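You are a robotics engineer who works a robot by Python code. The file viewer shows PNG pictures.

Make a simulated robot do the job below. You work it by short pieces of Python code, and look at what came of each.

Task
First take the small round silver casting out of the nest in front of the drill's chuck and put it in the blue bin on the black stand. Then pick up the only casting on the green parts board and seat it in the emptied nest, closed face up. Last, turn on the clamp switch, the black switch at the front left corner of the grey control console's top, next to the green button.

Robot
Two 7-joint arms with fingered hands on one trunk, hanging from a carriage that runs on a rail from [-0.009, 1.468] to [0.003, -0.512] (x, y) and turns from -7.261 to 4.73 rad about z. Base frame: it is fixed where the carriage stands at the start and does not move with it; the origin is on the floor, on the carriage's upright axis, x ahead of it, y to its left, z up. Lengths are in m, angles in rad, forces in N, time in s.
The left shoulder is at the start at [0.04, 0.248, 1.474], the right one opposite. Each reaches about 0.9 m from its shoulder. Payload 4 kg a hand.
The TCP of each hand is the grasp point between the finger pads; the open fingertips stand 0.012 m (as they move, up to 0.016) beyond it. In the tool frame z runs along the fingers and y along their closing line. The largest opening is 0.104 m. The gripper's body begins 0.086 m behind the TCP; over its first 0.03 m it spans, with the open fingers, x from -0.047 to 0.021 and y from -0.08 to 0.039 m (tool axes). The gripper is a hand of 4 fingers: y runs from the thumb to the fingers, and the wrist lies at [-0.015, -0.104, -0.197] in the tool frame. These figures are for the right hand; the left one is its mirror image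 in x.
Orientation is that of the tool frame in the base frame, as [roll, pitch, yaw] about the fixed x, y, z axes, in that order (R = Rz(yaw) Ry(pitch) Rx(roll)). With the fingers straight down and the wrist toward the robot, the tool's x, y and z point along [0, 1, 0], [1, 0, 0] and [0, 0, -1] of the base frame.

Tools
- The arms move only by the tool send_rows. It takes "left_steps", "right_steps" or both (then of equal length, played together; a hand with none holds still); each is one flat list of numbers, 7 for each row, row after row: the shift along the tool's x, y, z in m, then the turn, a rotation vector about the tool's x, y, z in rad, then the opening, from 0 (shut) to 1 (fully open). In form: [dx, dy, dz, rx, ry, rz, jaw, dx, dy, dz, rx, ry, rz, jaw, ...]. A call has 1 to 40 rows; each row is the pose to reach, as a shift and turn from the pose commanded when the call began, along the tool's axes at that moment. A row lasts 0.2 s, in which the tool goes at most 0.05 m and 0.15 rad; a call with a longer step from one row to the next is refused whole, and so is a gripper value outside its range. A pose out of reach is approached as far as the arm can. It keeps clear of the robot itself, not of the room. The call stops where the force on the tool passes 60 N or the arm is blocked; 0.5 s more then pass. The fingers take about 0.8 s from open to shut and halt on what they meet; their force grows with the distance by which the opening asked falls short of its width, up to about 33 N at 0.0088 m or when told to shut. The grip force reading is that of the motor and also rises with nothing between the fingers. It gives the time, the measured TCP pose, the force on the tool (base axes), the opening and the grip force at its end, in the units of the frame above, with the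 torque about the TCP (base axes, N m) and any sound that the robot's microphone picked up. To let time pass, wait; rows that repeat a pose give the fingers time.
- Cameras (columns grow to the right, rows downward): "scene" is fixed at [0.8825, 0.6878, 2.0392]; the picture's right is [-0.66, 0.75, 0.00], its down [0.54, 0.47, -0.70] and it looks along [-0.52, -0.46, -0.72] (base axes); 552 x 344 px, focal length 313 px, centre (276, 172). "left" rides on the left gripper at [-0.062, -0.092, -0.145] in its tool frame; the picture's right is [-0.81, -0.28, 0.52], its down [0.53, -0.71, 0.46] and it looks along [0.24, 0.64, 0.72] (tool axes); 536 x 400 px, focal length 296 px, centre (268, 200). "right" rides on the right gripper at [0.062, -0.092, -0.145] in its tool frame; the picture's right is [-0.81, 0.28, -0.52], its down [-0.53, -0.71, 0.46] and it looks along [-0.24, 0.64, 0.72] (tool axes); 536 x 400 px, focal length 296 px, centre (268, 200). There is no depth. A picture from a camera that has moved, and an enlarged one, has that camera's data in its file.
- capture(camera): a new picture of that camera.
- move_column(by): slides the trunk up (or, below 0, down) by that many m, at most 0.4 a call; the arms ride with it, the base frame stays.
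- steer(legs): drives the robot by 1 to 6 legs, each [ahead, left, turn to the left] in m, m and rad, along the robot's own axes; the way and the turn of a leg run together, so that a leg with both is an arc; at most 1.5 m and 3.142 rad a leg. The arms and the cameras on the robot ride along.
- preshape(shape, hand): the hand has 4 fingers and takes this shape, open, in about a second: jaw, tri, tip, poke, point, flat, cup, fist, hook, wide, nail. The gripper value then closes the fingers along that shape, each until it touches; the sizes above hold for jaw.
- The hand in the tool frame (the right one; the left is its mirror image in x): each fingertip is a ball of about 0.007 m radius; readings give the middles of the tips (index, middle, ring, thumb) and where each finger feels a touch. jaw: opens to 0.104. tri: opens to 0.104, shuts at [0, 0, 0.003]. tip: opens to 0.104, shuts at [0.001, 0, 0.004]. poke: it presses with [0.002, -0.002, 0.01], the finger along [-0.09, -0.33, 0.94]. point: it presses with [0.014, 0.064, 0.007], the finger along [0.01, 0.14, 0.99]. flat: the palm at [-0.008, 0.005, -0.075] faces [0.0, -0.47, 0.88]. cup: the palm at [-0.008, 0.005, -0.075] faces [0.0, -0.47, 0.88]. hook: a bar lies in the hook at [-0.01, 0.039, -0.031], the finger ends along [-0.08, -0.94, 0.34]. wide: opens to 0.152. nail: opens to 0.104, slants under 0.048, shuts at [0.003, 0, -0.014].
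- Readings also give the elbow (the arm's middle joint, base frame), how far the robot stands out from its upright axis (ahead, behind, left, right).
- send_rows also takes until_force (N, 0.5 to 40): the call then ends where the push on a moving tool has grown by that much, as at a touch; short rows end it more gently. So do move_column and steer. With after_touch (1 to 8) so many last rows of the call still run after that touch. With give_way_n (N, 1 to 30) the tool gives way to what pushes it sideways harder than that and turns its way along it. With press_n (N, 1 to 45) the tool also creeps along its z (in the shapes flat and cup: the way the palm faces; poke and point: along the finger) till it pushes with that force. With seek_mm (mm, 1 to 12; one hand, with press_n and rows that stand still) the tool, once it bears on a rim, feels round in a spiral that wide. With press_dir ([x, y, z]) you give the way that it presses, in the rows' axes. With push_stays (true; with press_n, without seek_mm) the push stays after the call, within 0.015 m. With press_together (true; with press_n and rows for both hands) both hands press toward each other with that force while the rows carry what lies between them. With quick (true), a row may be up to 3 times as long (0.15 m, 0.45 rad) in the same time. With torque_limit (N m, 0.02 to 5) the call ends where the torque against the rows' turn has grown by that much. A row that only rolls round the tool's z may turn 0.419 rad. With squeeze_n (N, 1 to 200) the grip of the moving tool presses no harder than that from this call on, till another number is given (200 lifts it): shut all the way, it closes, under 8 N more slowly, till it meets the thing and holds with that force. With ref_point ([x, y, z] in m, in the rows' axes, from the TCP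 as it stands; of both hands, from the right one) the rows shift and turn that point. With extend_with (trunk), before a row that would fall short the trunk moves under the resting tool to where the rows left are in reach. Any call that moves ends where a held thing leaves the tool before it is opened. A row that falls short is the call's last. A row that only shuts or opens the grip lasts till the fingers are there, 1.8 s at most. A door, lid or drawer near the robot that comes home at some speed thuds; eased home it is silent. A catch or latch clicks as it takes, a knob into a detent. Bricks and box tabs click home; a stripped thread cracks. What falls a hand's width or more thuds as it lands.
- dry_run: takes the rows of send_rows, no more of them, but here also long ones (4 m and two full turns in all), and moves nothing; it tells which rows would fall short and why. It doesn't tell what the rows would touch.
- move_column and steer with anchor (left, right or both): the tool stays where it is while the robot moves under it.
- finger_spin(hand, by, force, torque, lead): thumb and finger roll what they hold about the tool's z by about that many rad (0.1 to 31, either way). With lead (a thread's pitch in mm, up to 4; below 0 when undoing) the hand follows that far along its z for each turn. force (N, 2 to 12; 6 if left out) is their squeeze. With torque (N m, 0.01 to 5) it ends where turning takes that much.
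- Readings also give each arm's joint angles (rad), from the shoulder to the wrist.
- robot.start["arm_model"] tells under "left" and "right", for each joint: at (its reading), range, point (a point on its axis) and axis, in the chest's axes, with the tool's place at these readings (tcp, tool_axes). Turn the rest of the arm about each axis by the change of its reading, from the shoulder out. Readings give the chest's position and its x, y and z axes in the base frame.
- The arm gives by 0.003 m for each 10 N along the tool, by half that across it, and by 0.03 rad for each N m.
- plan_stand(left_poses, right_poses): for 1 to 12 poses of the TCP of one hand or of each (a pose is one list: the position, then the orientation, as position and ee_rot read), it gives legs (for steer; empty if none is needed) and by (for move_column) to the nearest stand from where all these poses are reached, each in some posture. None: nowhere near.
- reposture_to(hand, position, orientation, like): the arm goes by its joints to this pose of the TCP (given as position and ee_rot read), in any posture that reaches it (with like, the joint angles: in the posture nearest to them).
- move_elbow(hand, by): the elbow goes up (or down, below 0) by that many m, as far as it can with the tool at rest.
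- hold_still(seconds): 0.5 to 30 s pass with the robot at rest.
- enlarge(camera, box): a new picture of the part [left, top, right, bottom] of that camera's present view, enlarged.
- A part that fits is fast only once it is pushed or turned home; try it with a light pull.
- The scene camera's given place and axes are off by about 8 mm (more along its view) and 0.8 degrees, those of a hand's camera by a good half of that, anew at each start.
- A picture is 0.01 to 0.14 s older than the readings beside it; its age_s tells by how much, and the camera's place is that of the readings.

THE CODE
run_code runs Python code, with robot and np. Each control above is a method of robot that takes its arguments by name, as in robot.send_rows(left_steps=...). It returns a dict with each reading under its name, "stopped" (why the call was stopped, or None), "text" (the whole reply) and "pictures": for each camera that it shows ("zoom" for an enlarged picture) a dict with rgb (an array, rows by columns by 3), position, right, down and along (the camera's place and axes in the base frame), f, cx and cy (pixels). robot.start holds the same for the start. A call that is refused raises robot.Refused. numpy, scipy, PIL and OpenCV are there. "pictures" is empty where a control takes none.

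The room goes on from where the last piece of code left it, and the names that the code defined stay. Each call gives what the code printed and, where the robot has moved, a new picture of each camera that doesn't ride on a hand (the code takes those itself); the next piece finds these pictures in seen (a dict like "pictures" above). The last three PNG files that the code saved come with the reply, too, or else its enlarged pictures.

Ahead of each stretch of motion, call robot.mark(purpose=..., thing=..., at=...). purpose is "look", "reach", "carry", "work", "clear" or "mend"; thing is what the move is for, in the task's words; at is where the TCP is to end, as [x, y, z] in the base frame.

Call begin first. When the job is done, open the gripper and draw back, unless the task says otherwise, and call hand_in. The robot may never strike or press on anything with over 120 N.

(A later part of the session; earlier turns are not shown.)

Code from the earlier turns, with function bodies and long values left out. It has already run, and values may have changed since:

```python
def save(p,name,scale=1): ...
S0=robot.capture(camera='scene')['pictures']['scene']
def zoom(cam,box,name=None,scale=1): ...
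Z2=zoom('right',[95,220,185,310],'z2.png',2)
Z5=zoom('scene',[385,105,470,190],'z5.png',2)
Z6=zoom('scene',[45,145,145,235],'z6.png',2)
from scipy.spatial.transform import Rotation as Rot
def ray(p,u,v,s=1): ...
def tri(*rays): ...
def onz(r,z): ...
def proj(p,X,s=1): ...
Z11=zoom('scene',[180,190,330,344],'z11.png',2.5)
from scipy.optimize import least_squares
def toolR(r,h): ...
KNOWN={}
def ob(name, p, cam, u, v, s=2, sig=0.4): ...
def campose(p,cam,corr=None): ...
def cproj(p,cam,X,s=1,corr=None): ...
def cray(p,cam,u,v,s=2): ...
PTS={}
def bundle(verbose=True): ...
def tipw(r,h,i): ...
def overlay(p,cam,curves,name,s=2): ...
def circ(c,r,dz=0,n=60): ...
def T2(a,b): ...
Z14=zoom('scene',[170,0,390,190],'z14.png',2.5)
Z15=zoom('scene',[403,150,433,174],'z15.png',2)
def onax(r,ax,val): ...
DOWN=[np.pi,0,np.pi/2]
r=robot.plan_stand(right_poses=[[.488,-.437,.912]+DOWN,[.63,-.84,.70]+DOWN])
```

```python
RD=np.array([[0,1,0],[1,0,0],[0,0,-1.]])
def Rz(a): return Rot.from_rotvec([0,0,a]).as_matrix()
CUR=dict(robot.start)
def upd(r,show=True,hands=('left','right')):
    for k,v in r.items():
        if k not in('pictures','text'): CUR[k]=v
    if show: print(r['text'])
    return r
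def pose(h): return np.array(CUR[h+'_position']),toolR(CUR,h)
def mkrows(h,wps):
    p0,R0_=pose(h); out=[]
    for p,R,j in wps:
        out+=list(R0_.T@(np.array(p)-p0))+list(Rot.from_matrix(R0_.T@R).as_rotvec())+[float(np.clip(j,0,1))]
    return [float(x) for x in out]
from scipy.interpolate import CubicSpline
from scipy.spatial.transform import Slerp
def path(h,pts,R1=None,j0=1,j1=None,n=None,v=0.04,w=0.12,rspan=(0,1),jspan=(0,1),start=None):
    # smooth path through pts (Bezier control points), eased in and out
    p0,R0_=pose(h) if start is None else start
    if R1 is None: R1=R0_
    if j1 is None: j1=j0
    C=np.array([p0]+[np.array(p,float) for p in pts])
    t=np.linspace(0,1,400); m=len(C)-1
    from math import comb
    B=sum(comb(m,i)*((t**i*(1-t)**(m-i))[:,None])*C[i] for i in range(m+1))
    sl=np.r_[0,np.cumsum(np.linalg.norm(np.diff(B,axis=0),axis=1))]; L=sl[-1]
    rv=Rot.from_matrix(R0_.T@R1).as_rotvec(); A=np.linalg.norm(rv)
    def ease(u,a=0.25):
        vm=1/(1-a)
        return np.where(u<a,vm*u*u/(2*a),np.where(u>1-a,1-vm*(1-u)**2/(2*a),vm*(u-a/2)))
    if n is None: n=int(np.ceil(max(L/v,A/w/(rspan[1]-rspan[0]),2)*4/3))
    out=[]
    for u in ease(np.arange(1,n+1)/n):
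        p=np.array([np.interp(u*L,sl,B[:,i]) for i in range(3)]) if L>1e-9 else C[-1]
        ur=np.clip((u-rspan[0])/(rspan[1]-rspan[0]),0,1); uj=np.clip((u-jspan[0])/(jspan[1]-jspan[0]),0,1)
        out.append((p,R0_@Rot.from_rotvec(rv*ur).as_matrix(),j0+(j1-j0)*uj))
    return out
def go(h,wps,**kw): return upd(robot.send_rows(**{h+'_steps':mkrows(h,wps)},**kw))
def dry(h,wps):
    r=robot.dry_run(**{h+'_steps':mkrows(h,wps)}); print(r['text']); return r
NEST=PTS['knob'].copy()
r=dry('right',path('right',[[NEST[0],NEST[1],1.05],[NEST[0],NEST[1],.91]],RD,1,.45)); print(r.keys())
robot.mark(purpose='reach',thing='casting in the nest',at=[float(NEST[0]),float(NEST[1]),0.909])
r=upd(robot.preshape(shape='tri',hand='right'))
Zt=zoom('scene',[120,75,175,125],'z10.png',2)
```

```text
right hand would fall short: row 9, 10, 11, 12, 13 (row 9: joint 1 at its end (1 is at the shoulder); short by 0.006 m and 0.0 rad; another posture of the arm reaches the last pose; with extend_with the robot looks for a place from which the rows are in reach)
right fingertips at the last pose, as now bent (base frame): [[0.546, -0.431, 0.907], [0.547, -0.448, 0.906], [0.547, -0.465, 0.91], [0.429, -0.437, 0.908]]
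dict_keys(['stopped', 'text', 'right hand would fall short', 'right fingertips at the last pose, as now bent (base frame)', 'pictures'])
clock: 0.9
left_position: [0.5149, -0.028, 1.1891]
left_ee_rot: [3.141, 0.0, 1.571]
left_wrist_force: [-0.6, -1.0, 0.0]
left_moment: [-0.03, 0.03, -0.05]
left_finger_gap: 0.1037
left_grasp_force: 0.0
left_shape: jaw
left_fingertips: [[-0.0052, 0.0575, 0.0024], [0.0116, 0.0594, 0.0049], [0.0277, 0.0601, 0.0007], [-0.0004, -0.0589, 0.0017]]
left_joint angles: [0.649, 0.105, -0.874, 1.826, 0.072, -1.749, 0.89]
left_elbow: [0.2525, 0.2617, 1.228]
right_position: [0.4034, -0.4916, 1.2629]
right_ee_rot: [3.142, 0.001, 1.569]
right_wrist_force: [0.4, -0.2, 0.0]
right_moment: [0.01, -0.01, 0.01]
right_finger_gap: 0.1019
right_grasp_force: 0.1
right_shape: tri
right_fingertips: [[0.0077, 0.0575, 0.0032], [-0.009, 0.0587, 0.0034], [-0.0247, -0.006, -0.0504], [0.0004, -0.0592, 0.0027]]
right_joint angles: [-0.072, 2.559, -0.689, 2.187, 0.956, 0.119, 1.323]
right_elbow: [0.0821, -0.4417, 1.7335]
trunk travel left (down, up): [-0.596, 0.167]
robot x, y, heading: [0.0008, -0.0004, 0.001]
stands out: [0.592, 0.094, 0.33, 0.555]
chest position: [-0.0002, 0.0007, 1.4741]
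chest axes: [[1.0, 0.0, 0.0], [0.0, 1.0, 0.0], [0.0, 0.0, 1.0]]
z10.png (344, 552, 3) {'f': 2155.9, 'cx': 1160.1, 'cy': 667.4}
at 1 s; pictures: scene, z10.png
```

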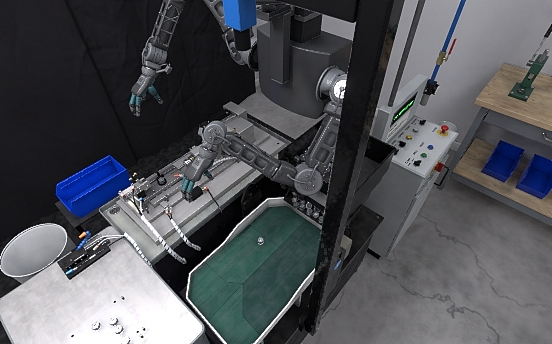

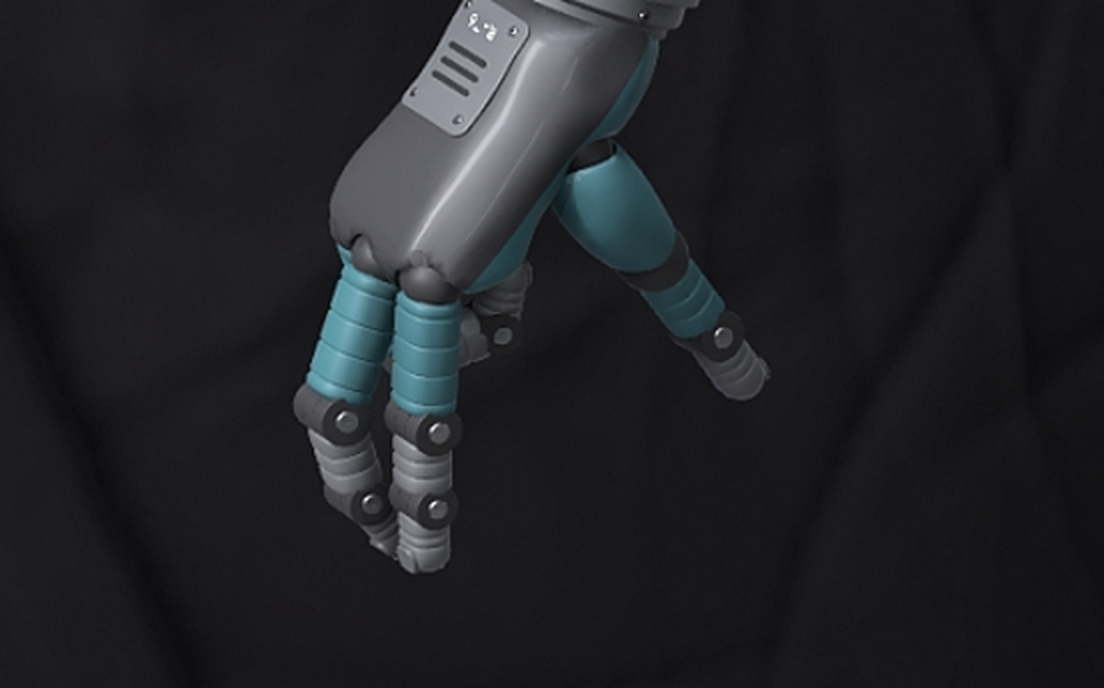

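```python
AM=robot.start['arm_model']
def fk(h,q):
    m=AM[h]; R=np.eye(3); t=np.zeros(3); pts=[]
    for i in range(7):
        a=np.array(m['axis'][i]);a=a/np.linalg.norm(a);p=np.array(m['point'][i])
        pts.append(R@p+t)
        Ri=Rot.from_rotvec(a*(q[i]-m['at'][i])).as_matrix()
        t=t+R@(p-Ri@p); R=R@Ri
    return R@np.array(m['tcp'])+t, R@np.array(m['tool_axes']).T, np.array(pts)
def chest(y=None,hd=None,z=None):
    c=np.array(CUR['chest position'],float)
    if y is not None: c[1]=y; c[0]=-0.006*y
    if z is not None: c[2]=z
    return c,Rz(CUR['robot x, y, heading'][2] if hd is None else hd)
def iks(h,p,R,ch,n=40,seed=0,q0=None):
    c,Rc=ch; pl=Rc.T@(np.array(p)-c); Rl=Rc.T@R
    lo,hi=np.array(AM[h]['range']).T; rng=np.random.default_rng(seed); out=[]
    def f(q):
        a,b,_=fk(h,q); return np.r_[(a-pl)*5,Rot.from_matrix(Rl.T@b).as_rotvec()]
    for k in range(n):
        s=least_squares(f,rng.uniform(lo+.05,hi-.05) if q0 is None else np.clip(q0+rng.normal(0,.5,7)*(k>0),lo+.01,hi-.01),bounds=(lo,hi),max_nfev=60)
        if s.cost<1e-7:
            out.append((s.x,c+Rc@fk(h,s.x)[2][3],float(np.min(np.minimum(s.x-lo,hi-s.x)))))
    return out
def show(sol,key=lambda s:s[1][2]):
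    for q,e,m in sorted(sol,key=key): print(np.round(q,2),'elbow',np.round(e,3),'margin',round(m,2))
q0=np.array(CUR['right_joint angles'])
print('nest');show(iks('right',[NEST[0],NEST[1],.91],RD,chest(),25,q0=q0))
print('above');show(iks('right',[NEST[0],NEST[1],.99],RD,chest(),25,q0=q0))
```

```text
nest
[-0.1   0.47  0.09  1.47 -2.56  0.79  2.97] elbow [ 0.043 -0.397  1.184] margin 0.03
[-0.01  0.88 -0.4   1.47  0.65 -0.56  0.33] elbow [ 0.066 -0.489  1.257] margin 1.04
[-0.    0.89 -0.43  1.47  0.64 -0.55  0.36] elbow [ 0.068 -0.492  1.26 ] margin 1.04
[ 0.05  0.95 -0.54  1.47  0.63 -0.51  0.46] elbow [ 0.077 -0.503  1.275] margin 1.04
[ 0.06  0.96 -0.56  1.47  0.63 -0.51  0.48] elbow [ 0.079 -0.505  1.277] margin 1.04
[ 0.1   1.   -0.64  1.47  0.62 -0.49  0.54] elbow [ 0.085 -0.51   1.286] margin 1.04
[ 0.12  1.01 -0.67  1.47 -2.53  0.48 -2.58] elbow [ 0.087 -0.512  1.289] margin 0.33
above
[-0.13  0.91 -0.16  1.7   0.68 -0.77  0.3 ] elbow [ 0.043 -0.5    1.268] margin 0.81
[-0.03  1.1  -0.42  1.7   0.69 -0.65  0.52] elbow [ 0.064 -0.531  1.316] margin 0.81
at 1 s; pictures: none, as the robot has not moved
```

```python
TH=np.radians(33); RG=Rz(TH)@RD
def ik_near(h,p,R,ch,qref,w=0.02):
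    c,Rc=ch; pl=Rc.T@(np.array(p)-c); Rl=Rc.T@R
    lo,hi=np.array(AM[h]['range']).T
    def f(q):
        a,b,_=fk(h,q); return np.r_[(a-pl)*5,Rot.from_matrix(Rl.T@b).as_rotvec(),w*(q-qref)]
    s=least_squares(f,np.clip(qref,lo+.01,hi-.01),bounds=(lo,hi))
    a,b,P=fk(h,s.x)
    return s.x,c+Rc@P[3],float(np.linalg.norm(a-pl)),float(np.min(np.minimum(s.x-lo,hi-s.x)))
def jpath(h,qa,qb,ch,n=8):
    c,Rc=ch
    for u in np.linspace(0,1,n+1):
        a,b,P=fk(h,qa+(qb-qa)*u); print(round(u,2),'tcp',c+Rc@a,'z',Rc@b[:,2],'elbow',c+Rc@P[3],'wrist',c+Rc@P[5])
PA=np.array([NEST[0]-.015,NEST[1]-.005,1.05])
for qr in ([-0.03,1.1,-0.42,1.7,0.69,-0.65,0.52],[0.0,1.5,-0.7,1.8,0.8,-0.3,0.9]):
    s=ik_near('right',PA,RG,chest(),np.array(qr));print(s)
    print(ik_near('right',[NEST[0],NEST[1],.91],RG,chest(),s[0]))
    jpath('right',q0,s[0],chest())
dry('right',path('right',[[NEST[0],NEST[1],1.05],[NEST[0],NEST[1],.91]],RG,1,.45));
```

```text
(array([-0.1312,  1.147 , -0.1418,  1.6871,  1.4517, -0.7858, -0.5774]), array([ 0.0526, -0.5415,  1.3339]), 0.00011435357441047111, 0.8262084595447039)
(array([ 0.0747,  0.8237, -0.3192,  1.2712,  1.4028, -0.7234, -0.9022]), array([ 0.0864, -0.479 ,  1.2494]), 8.467101527798621e-05, 1.2251395387937831)
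0.0 tcp [ 0.403  -0.4908  1.263 ] z [-0.0016  0.     -1.    ] elbow [ 0.0827 -0.4423  1.7319] wrist [ 0.2989 -0.5059  1.4604]
0.12 tcp [ 0.4308 -0.4938  1.2401] z [ 0.0437 -0.0525 -0.9977] elbow [ 0.083  -0.4838  1.6945] wrist [ 0.3194 -0.5073  1.4336]
0.25 tcp [ 0.4539 -0.4957  1.2172] z [ 0.0754 -0.0962 -0.9925] elbow [ 0.082  -0.5182  1.6507] wrist [ 0.3381 -0.5073  1.4083]
0.38 tcp [ 0.4713 -0.4962  1.1934] z [ 0.089  -0.1285 -0.9877] elbow [ 0.0798 -0.5448  1.6018] wrist [ 0.3548 -0.507   1.384 ]
0.5 tcp [ 0.4827 -0.4946  1.1679] z [ 0.0847 -0.1458 -0.9857] elbow [ 0.0764 -0.5626  1.5493] wrist [ 0.3689 -0.5071  1.3601]
0.62 tcp [ 0.4879 -0.4897  1.1404] z [ 0.0665 -0.1443 -0.9873] elbow [ 0.0718 -0.5713  1.4947] wrist [ 0.3803 -0.5079  1.3356]
0.75 tcp [ 0.4875 -0.4801  1.111 ] z [ 0.0409 -0.1208 -0.9918] elbow [ 0.0662 -0.5706  1.4395] wrist [ 0.3883 -0.5094  1.3094]
0.88 tcp [ 0.482  -0.4646  1.0805] z [ 0.016  -0.0734 -0.9972] elbow [ 0.0597 -0.5606  1.3854] wrist [ 0.3928 -0.511   1.2803]
1.0 tcp [ 0.4726 -0.4421  1.05  ] z [-0.0003 -0.0011 -1.    ] elbow [ 0.0526 -0.5415  1.3339] wrist [ 0.3933 -0.5113  1.2474]
(array([ 0.0567,  1.3364, -0.4835,  1.688 ,  1.6201, -0.6014, -0.565 ]), array([ 0.0727, -0.5598,  1.3865]), 0.00017830959776629464, 0.8252335562015243)
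(array([ 0.178 ,  0.9569, -0.5898,  1.2712,  1.5871, -0.5864, -0.8849]), array([ 0.1011, -0.5029,  1.2809]), 8.553340846829643e-05, 1.2363288064809725)
0.0 tcp [ 0.403  -0.4908  1.263 ] z [-0.0016  0.     -1.    ] elbow [ 0.0827 -0.4423  1.7319] wrist [ 0.2989 -0.5059  1.4604]
0.12 tcp [ 0.4238 -0.5057  1.2459] z [ 0.0457 -0.049  -0.9978] elbow [ 0.0773 -0.4792  1.7003] wrist [ 0.3113 -0.5164  1.4389]
0.25 tcp [ 0.4401 -0.5177  1.225 ] z [ 0.0711 -0.0905 -0.9934] elbow [ 0.0726 -0.5108  1.6634] wrist [ 0.3236 -0.5247  1.4158]
0.38 tcp [ 0.452  -0.525   1.2002] z [ 0.076  -0.1202 -0.9898] elbow [ 0.0691 -0.5364  1.6222] wrist [ 0.3357 -0.5306  1.3912]
0.5 tcp [ 0.4601 -0.5258  1.1718] z [ 0.0648 -0.1345 -0.9888] elbow [ 0.0668 -0.5555  1.5775] wrist [ 0.3477 -0.5337  1.365 ]
0.62 tcp [ 0.4653 -0.5187  1.141 ] z [ 0.0442 -0.1308 -0.9904] elbow [ 0.066  -0.5675  1.5305] wrist [ 0.3594 -0.5338  1.3374]
0.75 tcp [ 0.4686 -0.5026  1.1091] z [ 0.022  -0.1078 -0.9939] elbow [ 0.0667 -0.5723  1.4822] wrist [ 0.3709 -0.5303  1.3085]
0.88 tcp [ 0.4707 -0.477   1.0781] z [ 0.0051 -0.065  -0.9979] elbow [ 0.0689 -0.5697  1.4339] wrist [ 0.3822 -0.5229  1.2784]
1.0 tcp [ 0.4726 -0.442   1.05  ] z [-0.0002 -0.0018 -1.    ] elbow [ 0.0727 -0.5598  1.3865] wrist [ 0.3932 -0.511   1.2474]
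right hand would fall short: row 9, 10, 11, 12, 13 (row 9: joint 1 at its end (1 is at the shoulder); short by 0.01 m and 0.017 rad; another posture of the arm reaches the last pose; with extend_with the robot looks for a place from which the rows are in reach)
right fingertips at the last pose, as now bent (base frame): [[0.532, -0.399, 0.907], [0.542, -0.413, 0.906], [0.495, -0.462, 0.96], [0.438, -0.47, 0.908]]
at 1 s; pictures: scene
```

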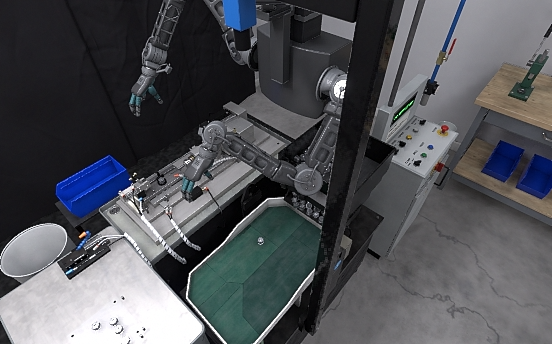

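```python
def eul(R): return [float(x) for x in Rot.from_matrix(R).as_euler('xyz')]
def fl(a): return [float(x) for x in a]
r=upd(robot.reposture_to(hand='right',position=fl(PA),orientation=eul(RG),like=[-0.13,1.15,-0.14,1.69,1.45,-0.79,-0.58]))
R1=robot.capture(camera='right')['pictures']['right']; save(R1,'r1.png',2)
def zat(cam,X,half,name,s=2,ref=None):
    p=ref if ref is not None else robot.capture(camera=cam)['pictures'][cam]
    u,v=cproj(p,cam,X); H,W=p['rgb'].shape[:2]
    hw=half*W/H
    u=np.clip(u,hw,W-hw); v=np.clip(v,half,H-half)
    return zoom(cam,[int(u-hw),int(v-half),int(u+hw),int(v+half)],name,s)
ZR1=zat('right',NEST,70,'zr1.png',ref=R1)
print(cproj(ZR1,'right',NEST,2))
```

```text
clock: 4.4
left_position: [0.5148, -0.0281, 1.189]
left_ee_rot: [3.141, 0.0, 1.571]
left_wrist_force: [-1.0, 0.2, -0.2]
left_moment: [-0.01, -0.01, 0.0]
left_finger_gap: 0.1037
left_grasp_force: 0.1
left_shape: jaw
left_fingertips: [[-0.0052, 0.0575, 0.0024], [0.0116, 0.0594, 0.0049], [0.0277, 0.0601, 0.0007], [-0.0004, -0.0589, 0.0017]]
left_joint angles: [0.649, 0.105, -0.876, 1.826, 0.07, -1.747, 0.89]
left_elbow: [0.2525, 0.2617, 1.228]
right_position: [0.4723, -0.4413, 1.0503]
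right_ee_rot: [-3.139, -0.002, 2.148]
right_wrist_force: [-0.1, -0.8, 0.0]
right_moment: [-0.02, 0.0, 0.0]
right_finger_gap: 0.1019
right_grasp_force: 0.1
right_shape: tri
right_fingertips: [[0.0077, 0.0575, 0.0032], [-0.009, 0.0587, 0.0034], [-0.0242, -0.006, -0.0546], [0.0001, -0.0603, 0.0022]]
right_joint angles: [-0.129, 1.141, -0.141, 1.688, 1.449, -0.794, -0.578]
right_elbow: [0.0529, -0.5423, 1.3351]
trunk travel left (down, up): [-0.596, 0.167]
robot x, y, heading: [0.0008, -0.0004, 0.001]
stands out: [0.592, 0.094, 0.33, 0.613]
chest position: [0.0001, 0.0005, 1.4747]
chest axes: [[1.0, 0.0, -0.0001], [0.0, 1.0, 0.0], [0.0001, 0.0, 1.0]]
zr1.png (400, 536, 3) {'f': 842.5, 'cx': 439.1, 'cy': -42.3}
[538.3244 403.1939]
at 4 s; pictures: scene, r1.png, zr1.png
```

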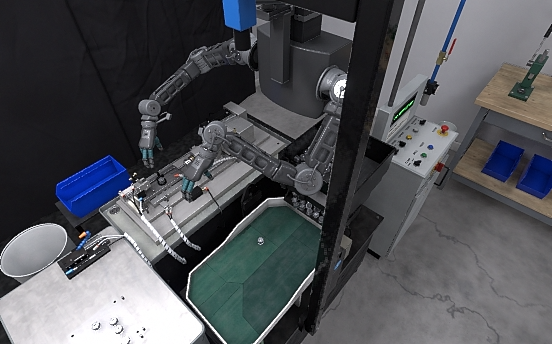

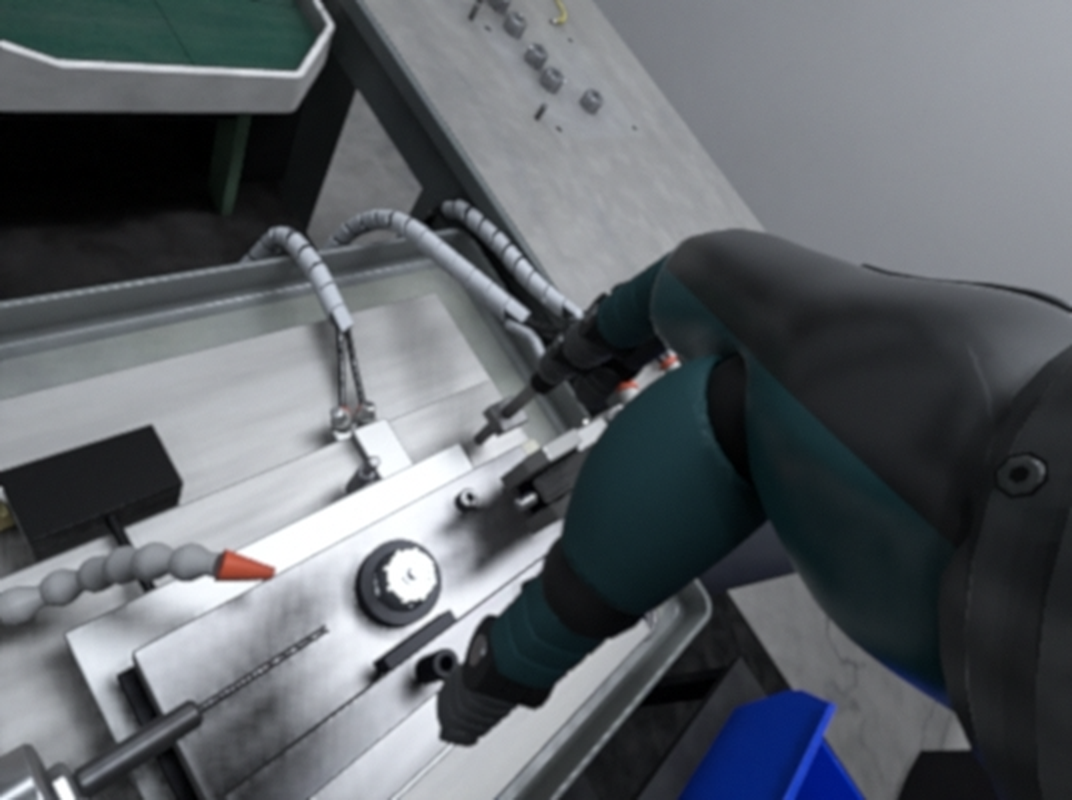

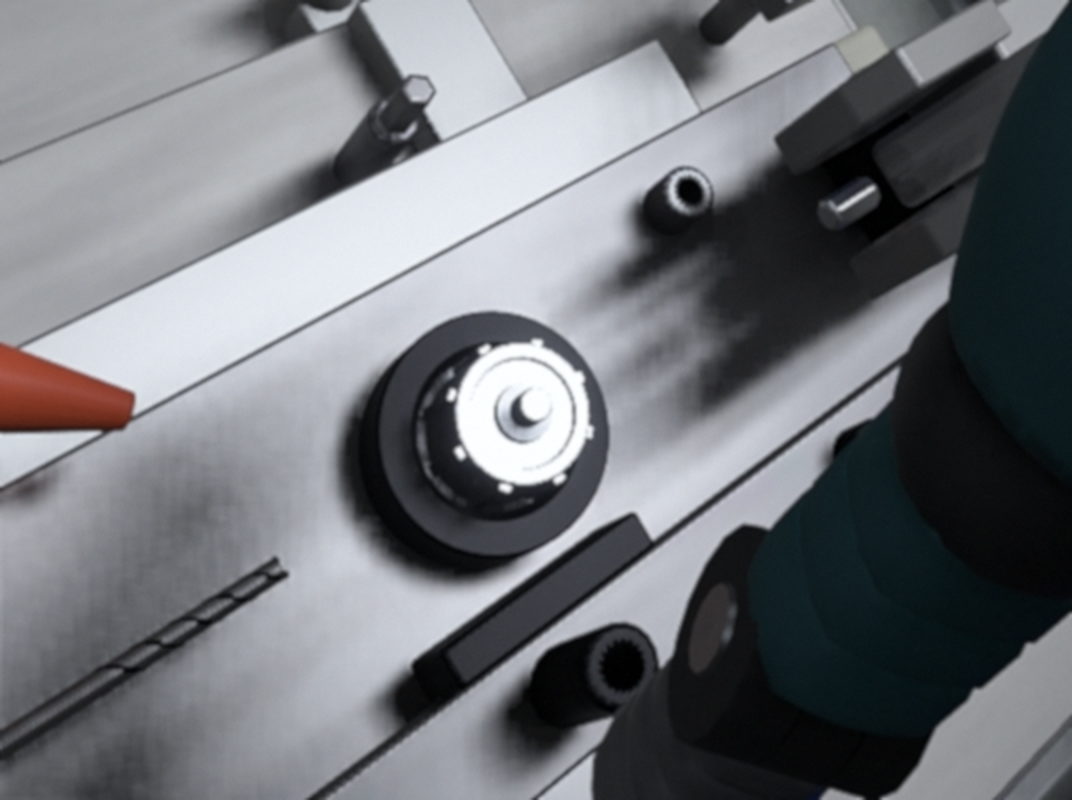

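```python
for n,uv in [('knob',(535,404)),('post',(622,667)),('bolt',(689,191)),('hex',(418,89))]: ob(n,ZR1,'right',*uv,sig=.4)
ob('drill',ZR1,'right',281,567,sig=.8);ob('nozzle',ZR1,'right',132,408,sig=.8)
ZR1b=zoom('right',[220,0,330,82])
Zs=zoom('scene',[125,130,185,190],'zs.png',2)
save(ZR1b,'zr1b.png',2)
bundle(['knob','post','bolt','hex','drill'])
print('clamp corner', tri(cray(ZR1,'right',776,138),cray(Z2,'right',679,32)))
NEST=PTS['knob'].copy()
w=path('right',[[NEST[0],NEST[1],1.0],[NEST[0],NEST[1],.95]],RG,1,.40,jspan=(0,.7),n=7)
dry('right',w)
r=go('right',w)
R2=robot.capture(camera='right')['pictures']['right']; save(R2,'r2.png',2)
ZR2=zat('right',NEST,70,'zr2.png',ref=R2)
Zs2=zat('scene',NEST+[0,0,.04],26,'zs2.png')
```

```text
None (400, 536, 3) {'f': 1439.9, 'cx': 233.9, 'cy': 974.5}
zs.png (344, 552, 3) {'f': 1796.6, 'cx': 969.7, 'cy': 240.8}
knob [ 0.4873 -0.4379  0.9204] sd [0.0015 0.0014 0.0028] [('s', 0.1), ('r', 0.16), ('r', 0.1)]
post [ 0.476  -0.4809  0.9251] sd [0.0015 0.0015 0.0029] [('s', 0.03), ('r', 0.22), ('r', 0.2)]
bolt [ 0.548  -0.4175  0.9009] sd [0.0016 0.0015 0.0028] [('s', 0.03), ('r', 0.02), ('r', 0.0)]
drill [ 0.4424 -0.4382  0.9093] sd [0.0014 0.0015 0.0029] [('s', 0.02), ('r', 0.09), ('r', 0.14)]
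hex [ 0.5179 -0.37    0.8801] sd [0.0017 0.0015 0.0032] [('s', 0.08), ('r', 0.09), ('r', 0.05)]
scene [-0.0034 -0.0002  0.0021  0.0009 -0.0137 -0.0083] [0.0044 0.0048 0.0071 0.0036 0.0032 0.0038]
left [-0.0002  0.0016  0.0026 -0.0012  0.0003 -0.0014] [0.0026 0.0025 0.002  0.004  0.0039 0.0037]
right [ 0.0014  0.0005 -0.0041 -0.0014  0.0007  0.0045] [0.0018 0.0023 0.0024 0.0033 0.0033 0.0032]
clamp corner (array([ 0.5505, -0.4195,  0.9332]), [0.0001, 0.0001])
every row is in reach
right fingertips at the last pose, as now bent (base frame): [[0.532, -0.401, 0.947], [0.542, -0.414, 0.946], [0.495, -0.464, 1.005], [0.438, -0.471, 0.948]]
clock: 6.3
left_position: [0.5149, -0.028, 1.1891]
left_ee_rot: [3.141, 0.0, 1.571]
left_wrist_force: [-0.6, 0.3, -0.3]
left_moment: [0.0, 0.0, -0.01]
left_finger_gap: 0.1037
left_grasp_force: 0.0
left_shape: jaw
left_fingertips: [[-0.0052, 0.0575, 0.0024], [0.0116, 0.0594, 0.0049], [0.0277, 0.0601, 0.0007], [-0.0004, -0.0589, 0.0017]]
left_joint angles: [0.649, 0.105, -0.876, 1.826, 0.07, -1.747, 0.89]
left_elbow: [0.2525, 0.2617, 1.228]
right_position: [0.4885, -0.4387, 0.9498]
right_ee_rot: [3.136, 0.001, 2.148]
right_wrist_force: [1.1, -0.7, 0.3]
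right_moment: [0.01, 0.03, 0.01]
right_finger_gap: 0.0411
right_grasp_force: 0.0
right_shape: tri
right_fingertips: [[0.0086, 0.0281, 0.0034], [-0.0077, 0.0275, 0.0035], [-0.025, -0.0072, -0.0549], [-0.0003, -0.0278, 0.0029]]
right_joint angles: [0.035, 0.906, -0.293, 1.4, 1.396, -0.745, -0.798]
right_elbow: [0.0766, -0.4977, 1.2666]
right joints allow a turn about the tool's z of: [4.014, -2.269]
trunk travel left (down, up): [-0.596, 0.167]
robot x, y, heading: [0.0008, -0.0004, 0.001]
stands out: [0.592, 0.094, 0.33, 0.582]
chest position: [0.0002, 0.0005, 1.4747]
chest axes: [[1.0, 0.0, 0.0], [0.0, 1.0, 0.0], [0.0, 0.0, 1.0]]
zr2.png (400, 536, 3) {'f': 842.5, 'cx': 333.6, 'cy': 9.0}
zs2.png (344, 552, 3) {'f': 2059.2, 'cx': 1051.4, 'cy': 172.0}
at 6 s; pictures: scene, r2.png, zr2.png, zs2.png
```

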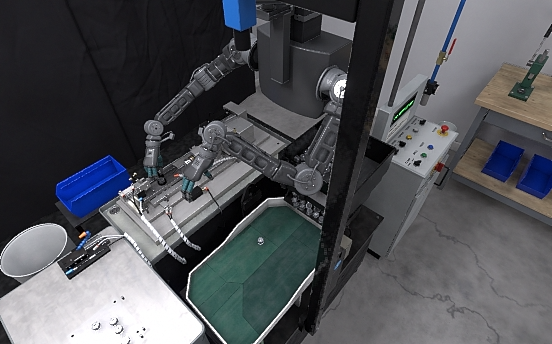

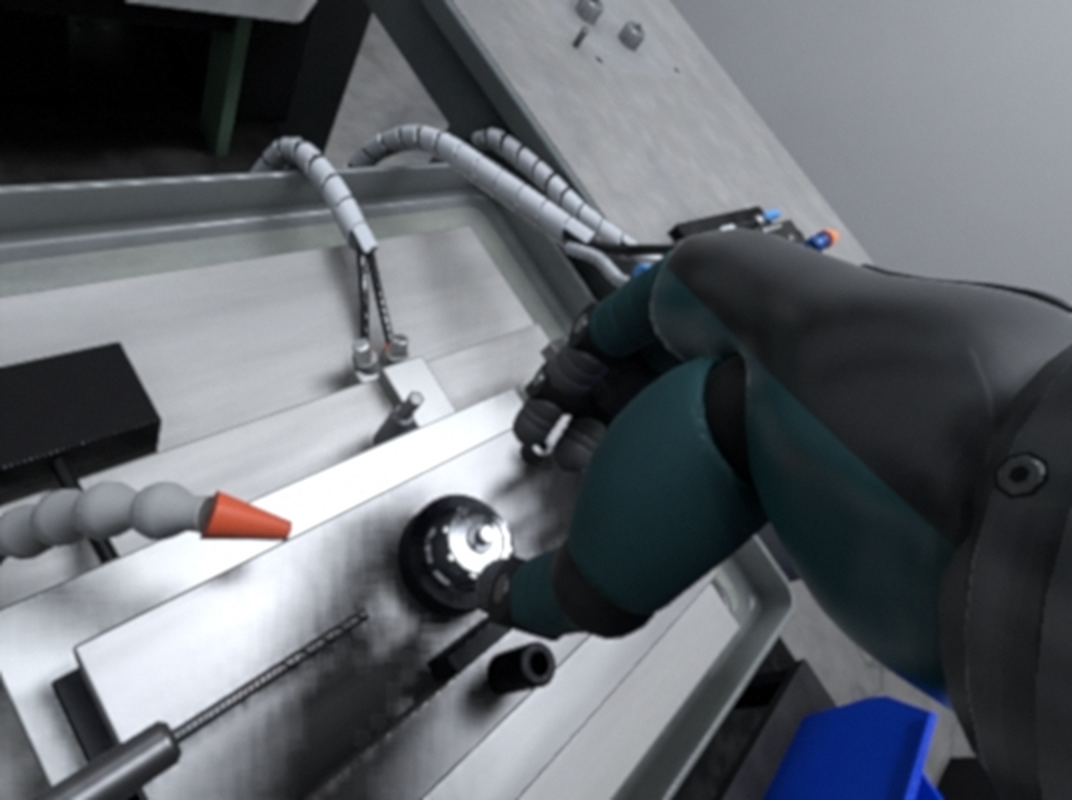

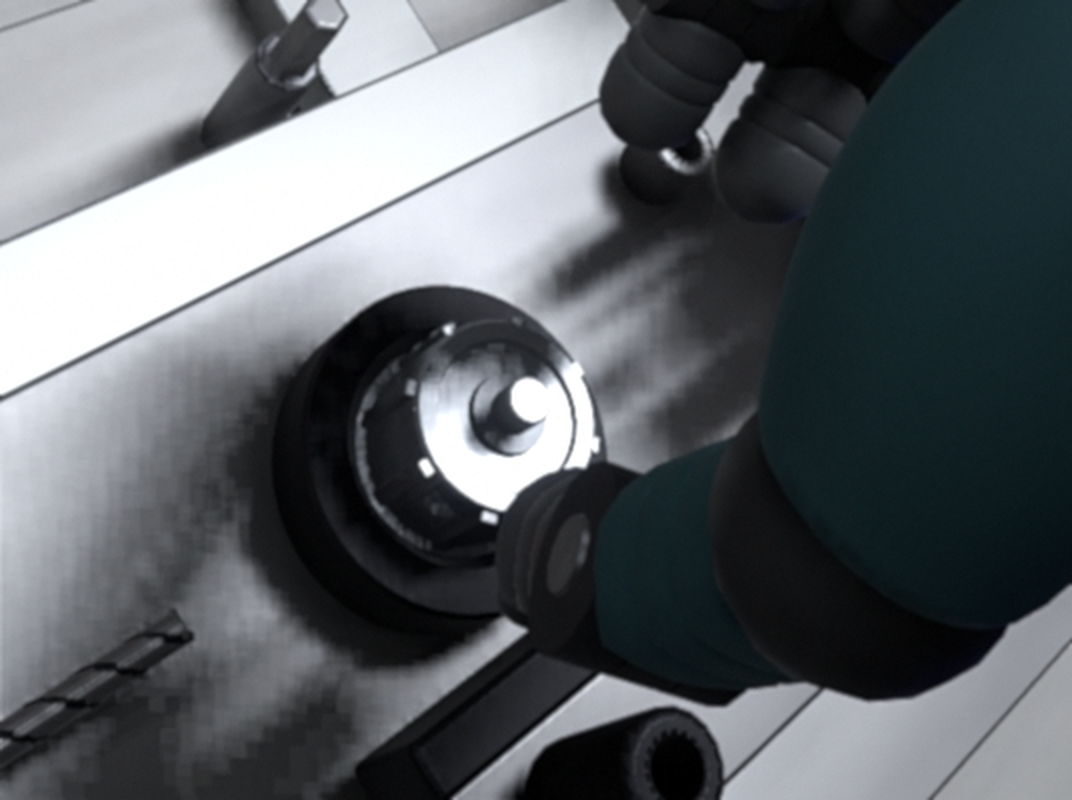

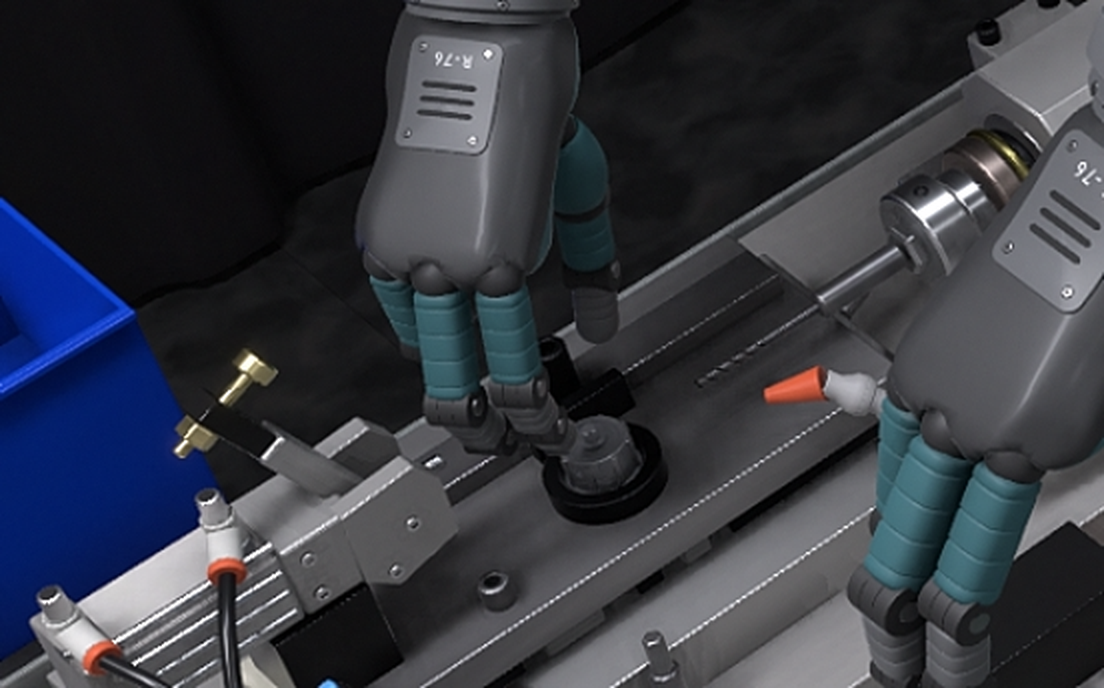

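```python
for n,uv in [('knob',(530,399)),('post',(675,765)),('bolt',(684,150)),('hex',(325,12))]: ob(n,ZR2,'right',*uv,sig=.6)
ob('drill',ZR2,'right',184,626,sig=1.2)
bundle(['knob','post','bolt','hex','drill'])
pR,RR=pose('right')
def tool_on_x(r,x,p,R):
    o,d=r; o=R.T@(o-p); d=R.T@d; return o+d*(x-o[0])/d[0]
print('mid PIP',tool_on_x(cray(Zs2,'scene',476,407),0.001,pR,RR),'idx PIP',tool_on_x(cray(Zs2,'scene',537,391),0.02,pR,RR),'idx DIP',tool_on_x(cray(Zs2,'scene',567,435),0.018,pR,RR))
print('idx PIP tri',RR.T@(tri(cray(Zs2,'scene',537,391),cray(R2,'right',582,320))[0]-pR))
print('thumb IP tri',RR.T@(tri(cray(Zs2,'scene',617,272),cray(ZR2,'right',568,553))[0]-pR))
overlay(ZR2,'right',[np.array([tipw(CUR,'right',i) for i in (0,1,3)]),circ(PTS['knob'],.0122,-.0055),circ(PTS['knob'],.015,-.0185),circ(PTS['knob'],.0215,-.0185)],'o1.png')
overlay(Zs2,'scene',[np.array([tipw(CUR,'right',i) for i in (0,1,3)])],'o2.png')
```

```text
knob [ 0.4897 -0.4377  0.9182] sd [0.0012 0.0013 0.0027] [('s', 0.07), ('r', 0.21), ('r', 0.33), ('r', 0.37)]
post [ 0.4786 -0.4812  0.9223] sd [0.0012 0.0014 0.0027] [('s', 0.1), ('r', 0.17), ('r', 0.61), ('r', 0.77)]
bolt [ 0.551  -0.4172  0.8984] sd [0.0013 0.0013 0.0027] [('s', 0.07), ('r', 0.14), ('r', 0.28), ('r', 0.61)]
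drill [ 0.4444 -0.4381  0.9064] sd [0.0012 0.0013 0.0028] [('s', 0.01), ('r', 0.13), ('r', 0.28), ('r', 0.32)]
hex [ 0.5205 -0.3689  0.8777] sd [0.0014 0.0013 0.0029] [('s', 0.03), ('r', 0.18), ('r', 0.14), ('r', 0.45)]
scene [-0.0013 -0.004  -0.0045 -0.0036 -0.0142 -0.0079] [0.0043 0.0048 0.0068 0.0035 0.0031 0.0038]
left [-0.0022  0.0009  0.0027  0.0005 -0.0032 -0.0003] [0.0026 0.0024 0.002  0.0039 0.0039 0.0036]
right [ 0.0036  0.0005 -0.0048  0.0009 -0.0011  0.0073] [0.0016 0.0019 0.0022 0.0026 0.0029 0.003 ]
mid PIP [ 0.001   0.0555 -0.0364] idx PIP [ 0.02    0.0461 -0.0378] idx DIP [ 0.018   0.0371 -0.0052]
idx PIP tri [ 0.019   0.0445 -0.0359]
thumb IP tri [ 0.0088 -0.035  -0.0161]
at 6 s; pictures: o1.png, o2.png
```

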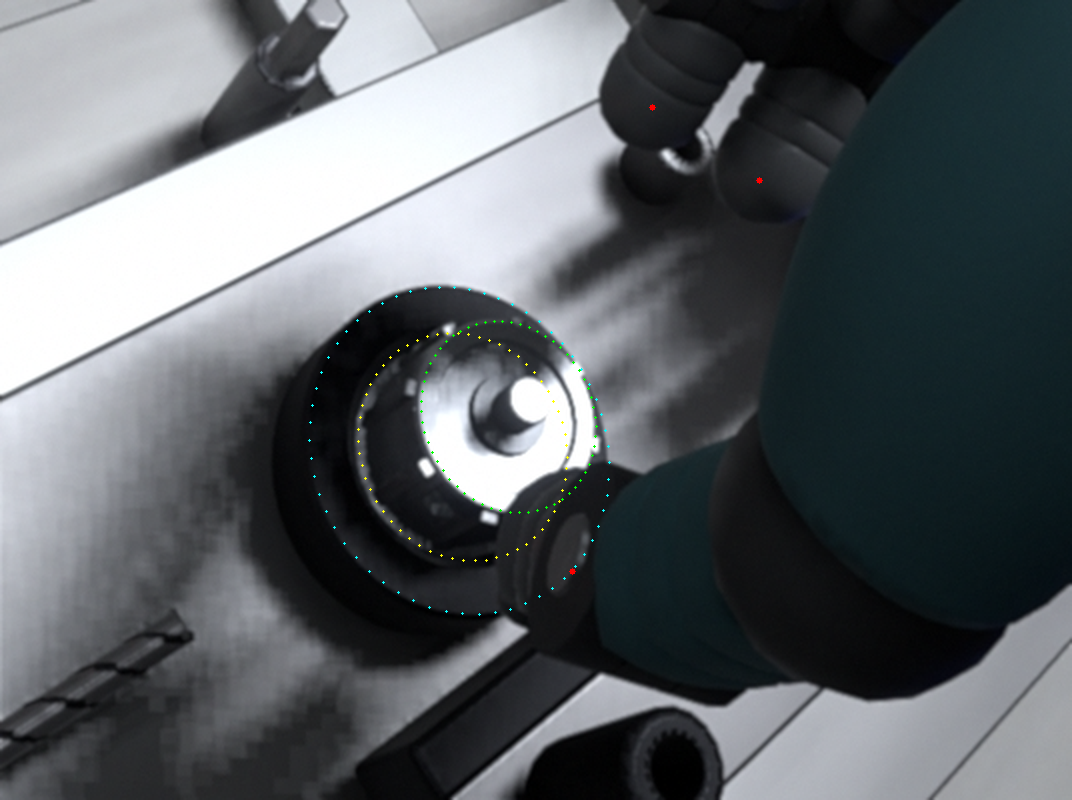

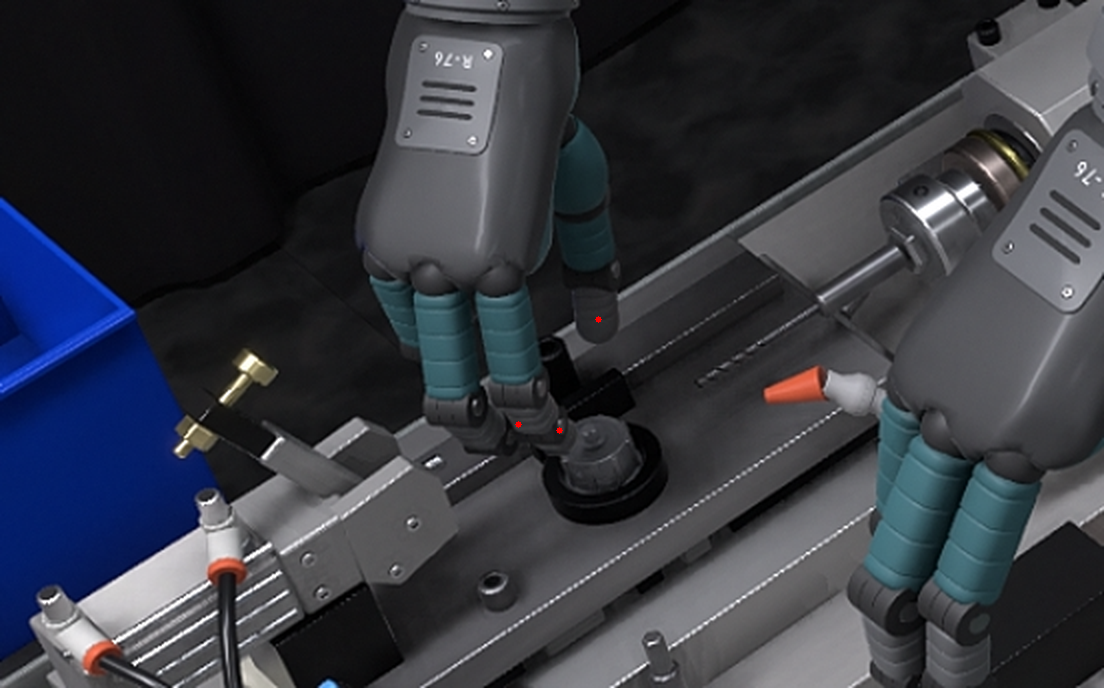

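```python
for n,i,uv in [('Ri2',0,(655,97)),('Rm2',1,(768,170))]:
    KNOWN[n]=(tipw(CUR,'right',i),0.0008); ob(n,ZR2,'right',*uv,sig=.6)
KNOWN['Rt2']=(tipw(CUR,'right',3),0.001); ob('Rt2',Zs2,'scene',597,321,sig=.3)
bundle(['knob','post','bolt','hex','drill'])
NEST=PTS['knob'].copy()
TH=np.radians(40); RG=Rz(TH)@RD
PG=NEST-0.001*RG[:,1]+[0,0,-0.0065]
print(PG)
w=path('right',[PG+[0,0,.02],PG],RG,.40,.345,rspan=(0,.5),jspan=(0,.4),n=8)
r=go('right',w,until_force=4)
R3=robot.capture(camera='right')['pictures']['right']
ZR3=zat('right',NEST,70,'zr3.png',ref=R3)
Zs3=zat('scene',NEST+[0,0,.02],18,'zs3.png')
overlay(ZR3,'right',[np.array([tipw(CUR,'right',i) for i in (0,1,3)]),circ(PTS['knob'],.0122,-.0055),circ(PTS['knob'],.015,-.0185),circ(PTS['knob'],.0215,-.0185)],'zr3.png')
```

```text
knob [ 0.4892 -0.4382  0.9173] sd [0.0009 0.0006 0.0016] [('s', 0.08), ('r', 0.22), ('r', 0.39), ('r', 0.38)]
post [ 0.478  -0.4816  0.9214] sd [0.0009 0.0008 0.0017] [('s', 0.1), ('r', 0.18), ('r', 0.63), ('r', 0.83)]
bolt [ 0.5505 -0.4178  0.8974] sd [0.0011 0.0007 0.0015] [('s', 0.07), ('r', 0.16), ('r', 0.33), ('r', 0.66)]
drill [ 0.4439 -0.4386  0.9057] sd [0.0009 0.0007 0.0019] [('s', 0.01), ('r', 0.16), ('r', 0.35), ('r', 0.37)]
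hex [ 0.5201 -0.3695  0.8768] sd [0.0012 0.0008 0.002 ] [('s', 0.05), ('r', 0.14), ('r', 0.19), ('r', 0.48)]
scene [-0.002  -0.0037 -0.005  -0.0035 -0.0135 -0.0079] [0.0042 0.0047 0.0065 0.0031 0.0029 0.0031]
left [-0.0016  0.0011  0.0029  0.0003 -0.0023 -0.0003] [0.0025 0.0023 0.0019 0.0035 0.0037 0.0036]
right [ 0.0027  0.0016 -0.0043  0.0007 -0.0001  0.0076] [0.0007 0.0008 0.0018 0.0023 0.0023 0.0027]
[ 0.4884 -0.4388  0.9108]
clock: 8.5
left_position: [0.5149, -0.0279, 1.1891]
left_ee_rot: [3.141, 0.0, 1.571]
left_wrist_force: [0.4, 0.6, -0.3]
left_moment: [-0.02, 0.0, -0.01]
left_finger_gap: 0.1037
left_grasp_force: 0.1
left_shape: jaw
left_fingertips: [[-0.0052, 0.0575, 0.0024], [0.0116, 0.0594, 0.0049], [0.0277, 0.0601, 0.0007], [-0.0004, -0.0589, 0.0017]]
left_joint angles: [0.649, 0.105, -0.876, 1.826, 0.07, -1.747, 0.89]
left_elbow: [0.2525, 0.2617, 1.228]
right_position: [0.4882, -0.4384, 0.9107]
right_ee_rot: [-3.137, 0.001, 2.266]
right_wrist_force: [0.7, 0.1, 0.4]
right_moment: [-0.04, 0.01, -0.02]
right_finger_gap: 0.0357
right_grasp_force: 0.1
right_shape: tri
right_fingertips: [[0.0083, 0.0248, 0.0045], [-0.0082, 0.0252, 0.0038], [-0.0253, -0.007, -0.0545], [0.0003, -0.0259, 0.0027]]
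right_touch: [-, -, -, [-0.005, -0.0316, 0.0054]]
right_joint angles: [0.12, 0.813, -0.328, 1.215, 1.473, -0.805, -1.075]
right_elbow: [0.0978, -0.4754, 1.2496]
right joints allow a turn about the tool's z of: [3.665, -1.222]
trunk travel left (down, up): [-0.596, 0.167]
robot x, y, heading: [0.0008, -0.0004, 0.001]
stands out: [0.592, 0.094, 0.33, 0.578]
chest position: [0.0002, 0.0005, 1.4747]
chest axes: [[1.0, 0.0, 0.0], [0.0, 1.0, 0.0], [0.0, 0.0, 1.0]]
zr3.png (400, 536, 3) {'f': 844.3, 'cx': 263.7, 'cy': 62.9}
zs3.png (344, 552, 3) {'f': 2982.3, 'cx': 1389.5, 'cy': 143.4}
at 8 s; pictures: scene, zs3.png, zr3.png
```

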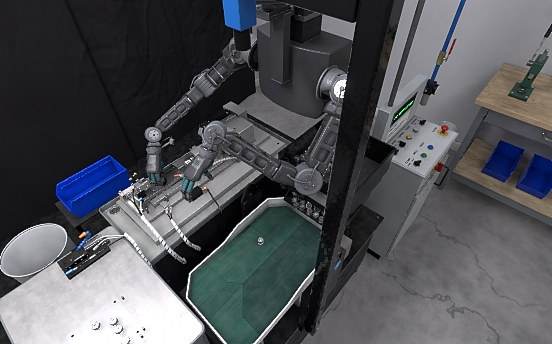

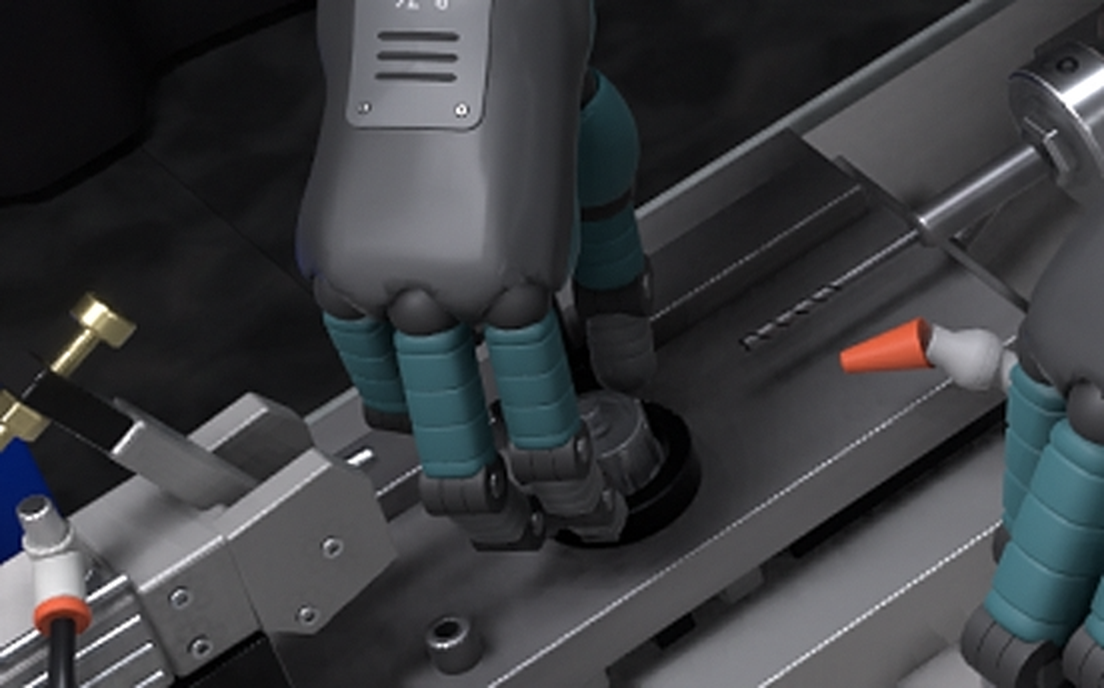

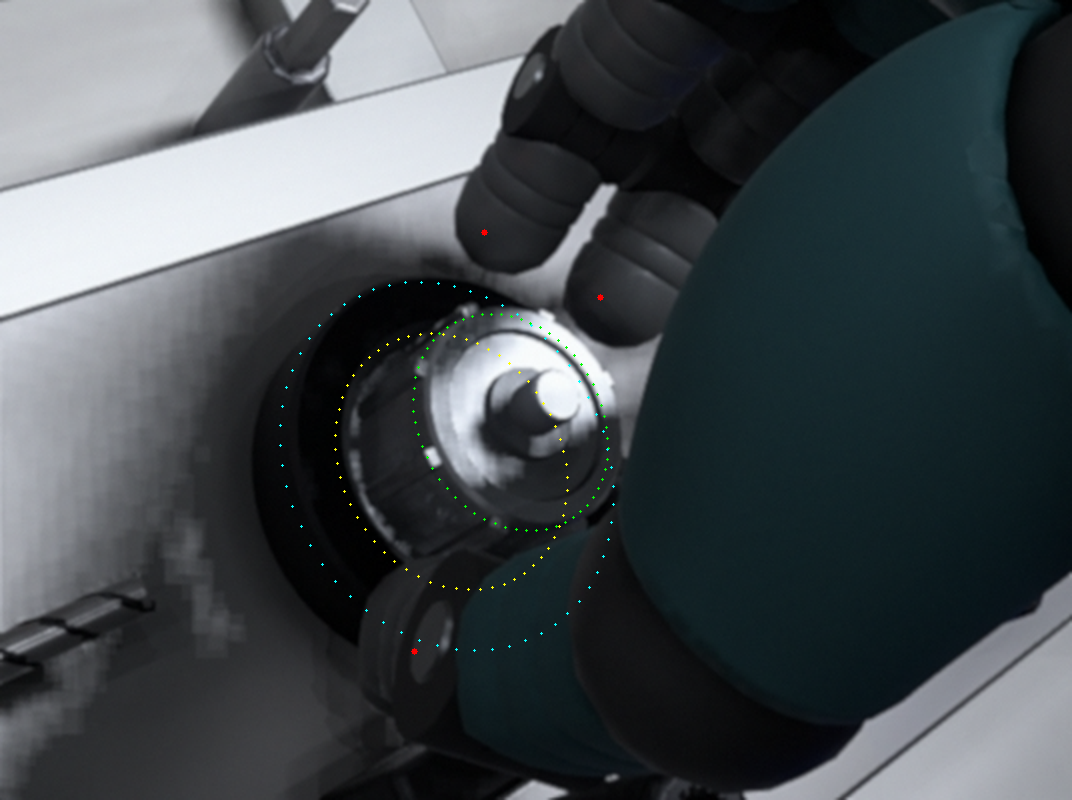

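```python
p,R=pose('right')
r=go('right',[(p,R,0.0)],squeeze_n=10)
R4=robot.capture(camera='right')['pictures']['right']
ZR4=zat('right',NEST,70,'zr4.png',ref=R4)
```

```text
clock: 10.1
left_position: [0.5149, -0.0281, 1.189]
left_ee_rot: [3.141, 0.0, 1.571]
left_wrist_force: [-0.3, 0.6, -0.7]
left_mean force: [-0.08, -0.01, 0.11]
left_moment: [-0.01, -0.03, 0.01]
left_finger_gap: 0.1037
left_grasp_force: 0.1
left_shape: jaw
left_fingertips: [[-0.0052, 0.0575, 0.0024], [0.0116, 0.0594, 0.0049], [0.0277, 0.0601, 0.0007], [-0.0004, -0.0589, 0.0017]]
left_joint angles: [0.649, 0.105, -0.876, 1.826, 0.072, -1.747, 0.89]
left_elbow: [0.2525, 0.2617, 1.228]
right_position: [0.4881, -0.4398, 0.9115]
right_ee_rot: [-3.137, 0.001, 2.266]
right_wrist_force: [-0.3, 0.4, 0.0]
right_mean force: [0.28, 0.34, 1.2]
right_moment: [0.03, 0.02, 0.01]
right_finger_gap: 0.0229
right_grasp_force: 10.1
right_shape: tri
right_fingertips: [[0.0089, 0.0181, 0.0042], [-0.009, 0.0173, 0.0023], [-0.0251, -0.007, -0.0623], [0.0, -0.018, 0.0037]]
right_touch: [[0.0068, 0.0134, 0.0042], [-0.0052, 0.0128, 0.0031], -, [0.0008, -0.0139, 0.0032]]
right_joint angles: [0.12, 0.813, -0.326, 1.216, 1.475, -0.805, -1.075]
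right_elbow: [0.0963, -0.478, 1.2507]
right joints allow a turn about the tool's z of: [3.665, -1.222]
trunk travel left (down, up): [-0.596, 0.167]
robot x, y, heading: [0.0008, -0.0004, 0.001]
stands out: [0.592, 0.094, 0.33, 0.579]
chest position: [0.0002, 0.0004, 1.4747]
chest axes: [[1.0, 0.0, 0.0], [0.0, 1.0, -0.0001], [0.0, 0.0001, 1.0]]
zr4.png (400, 536, 3) {'f': 844.3, 'cx': 263.7, 'cy': 68.6}
at 10 s; pictures: scene, zr4.png
```

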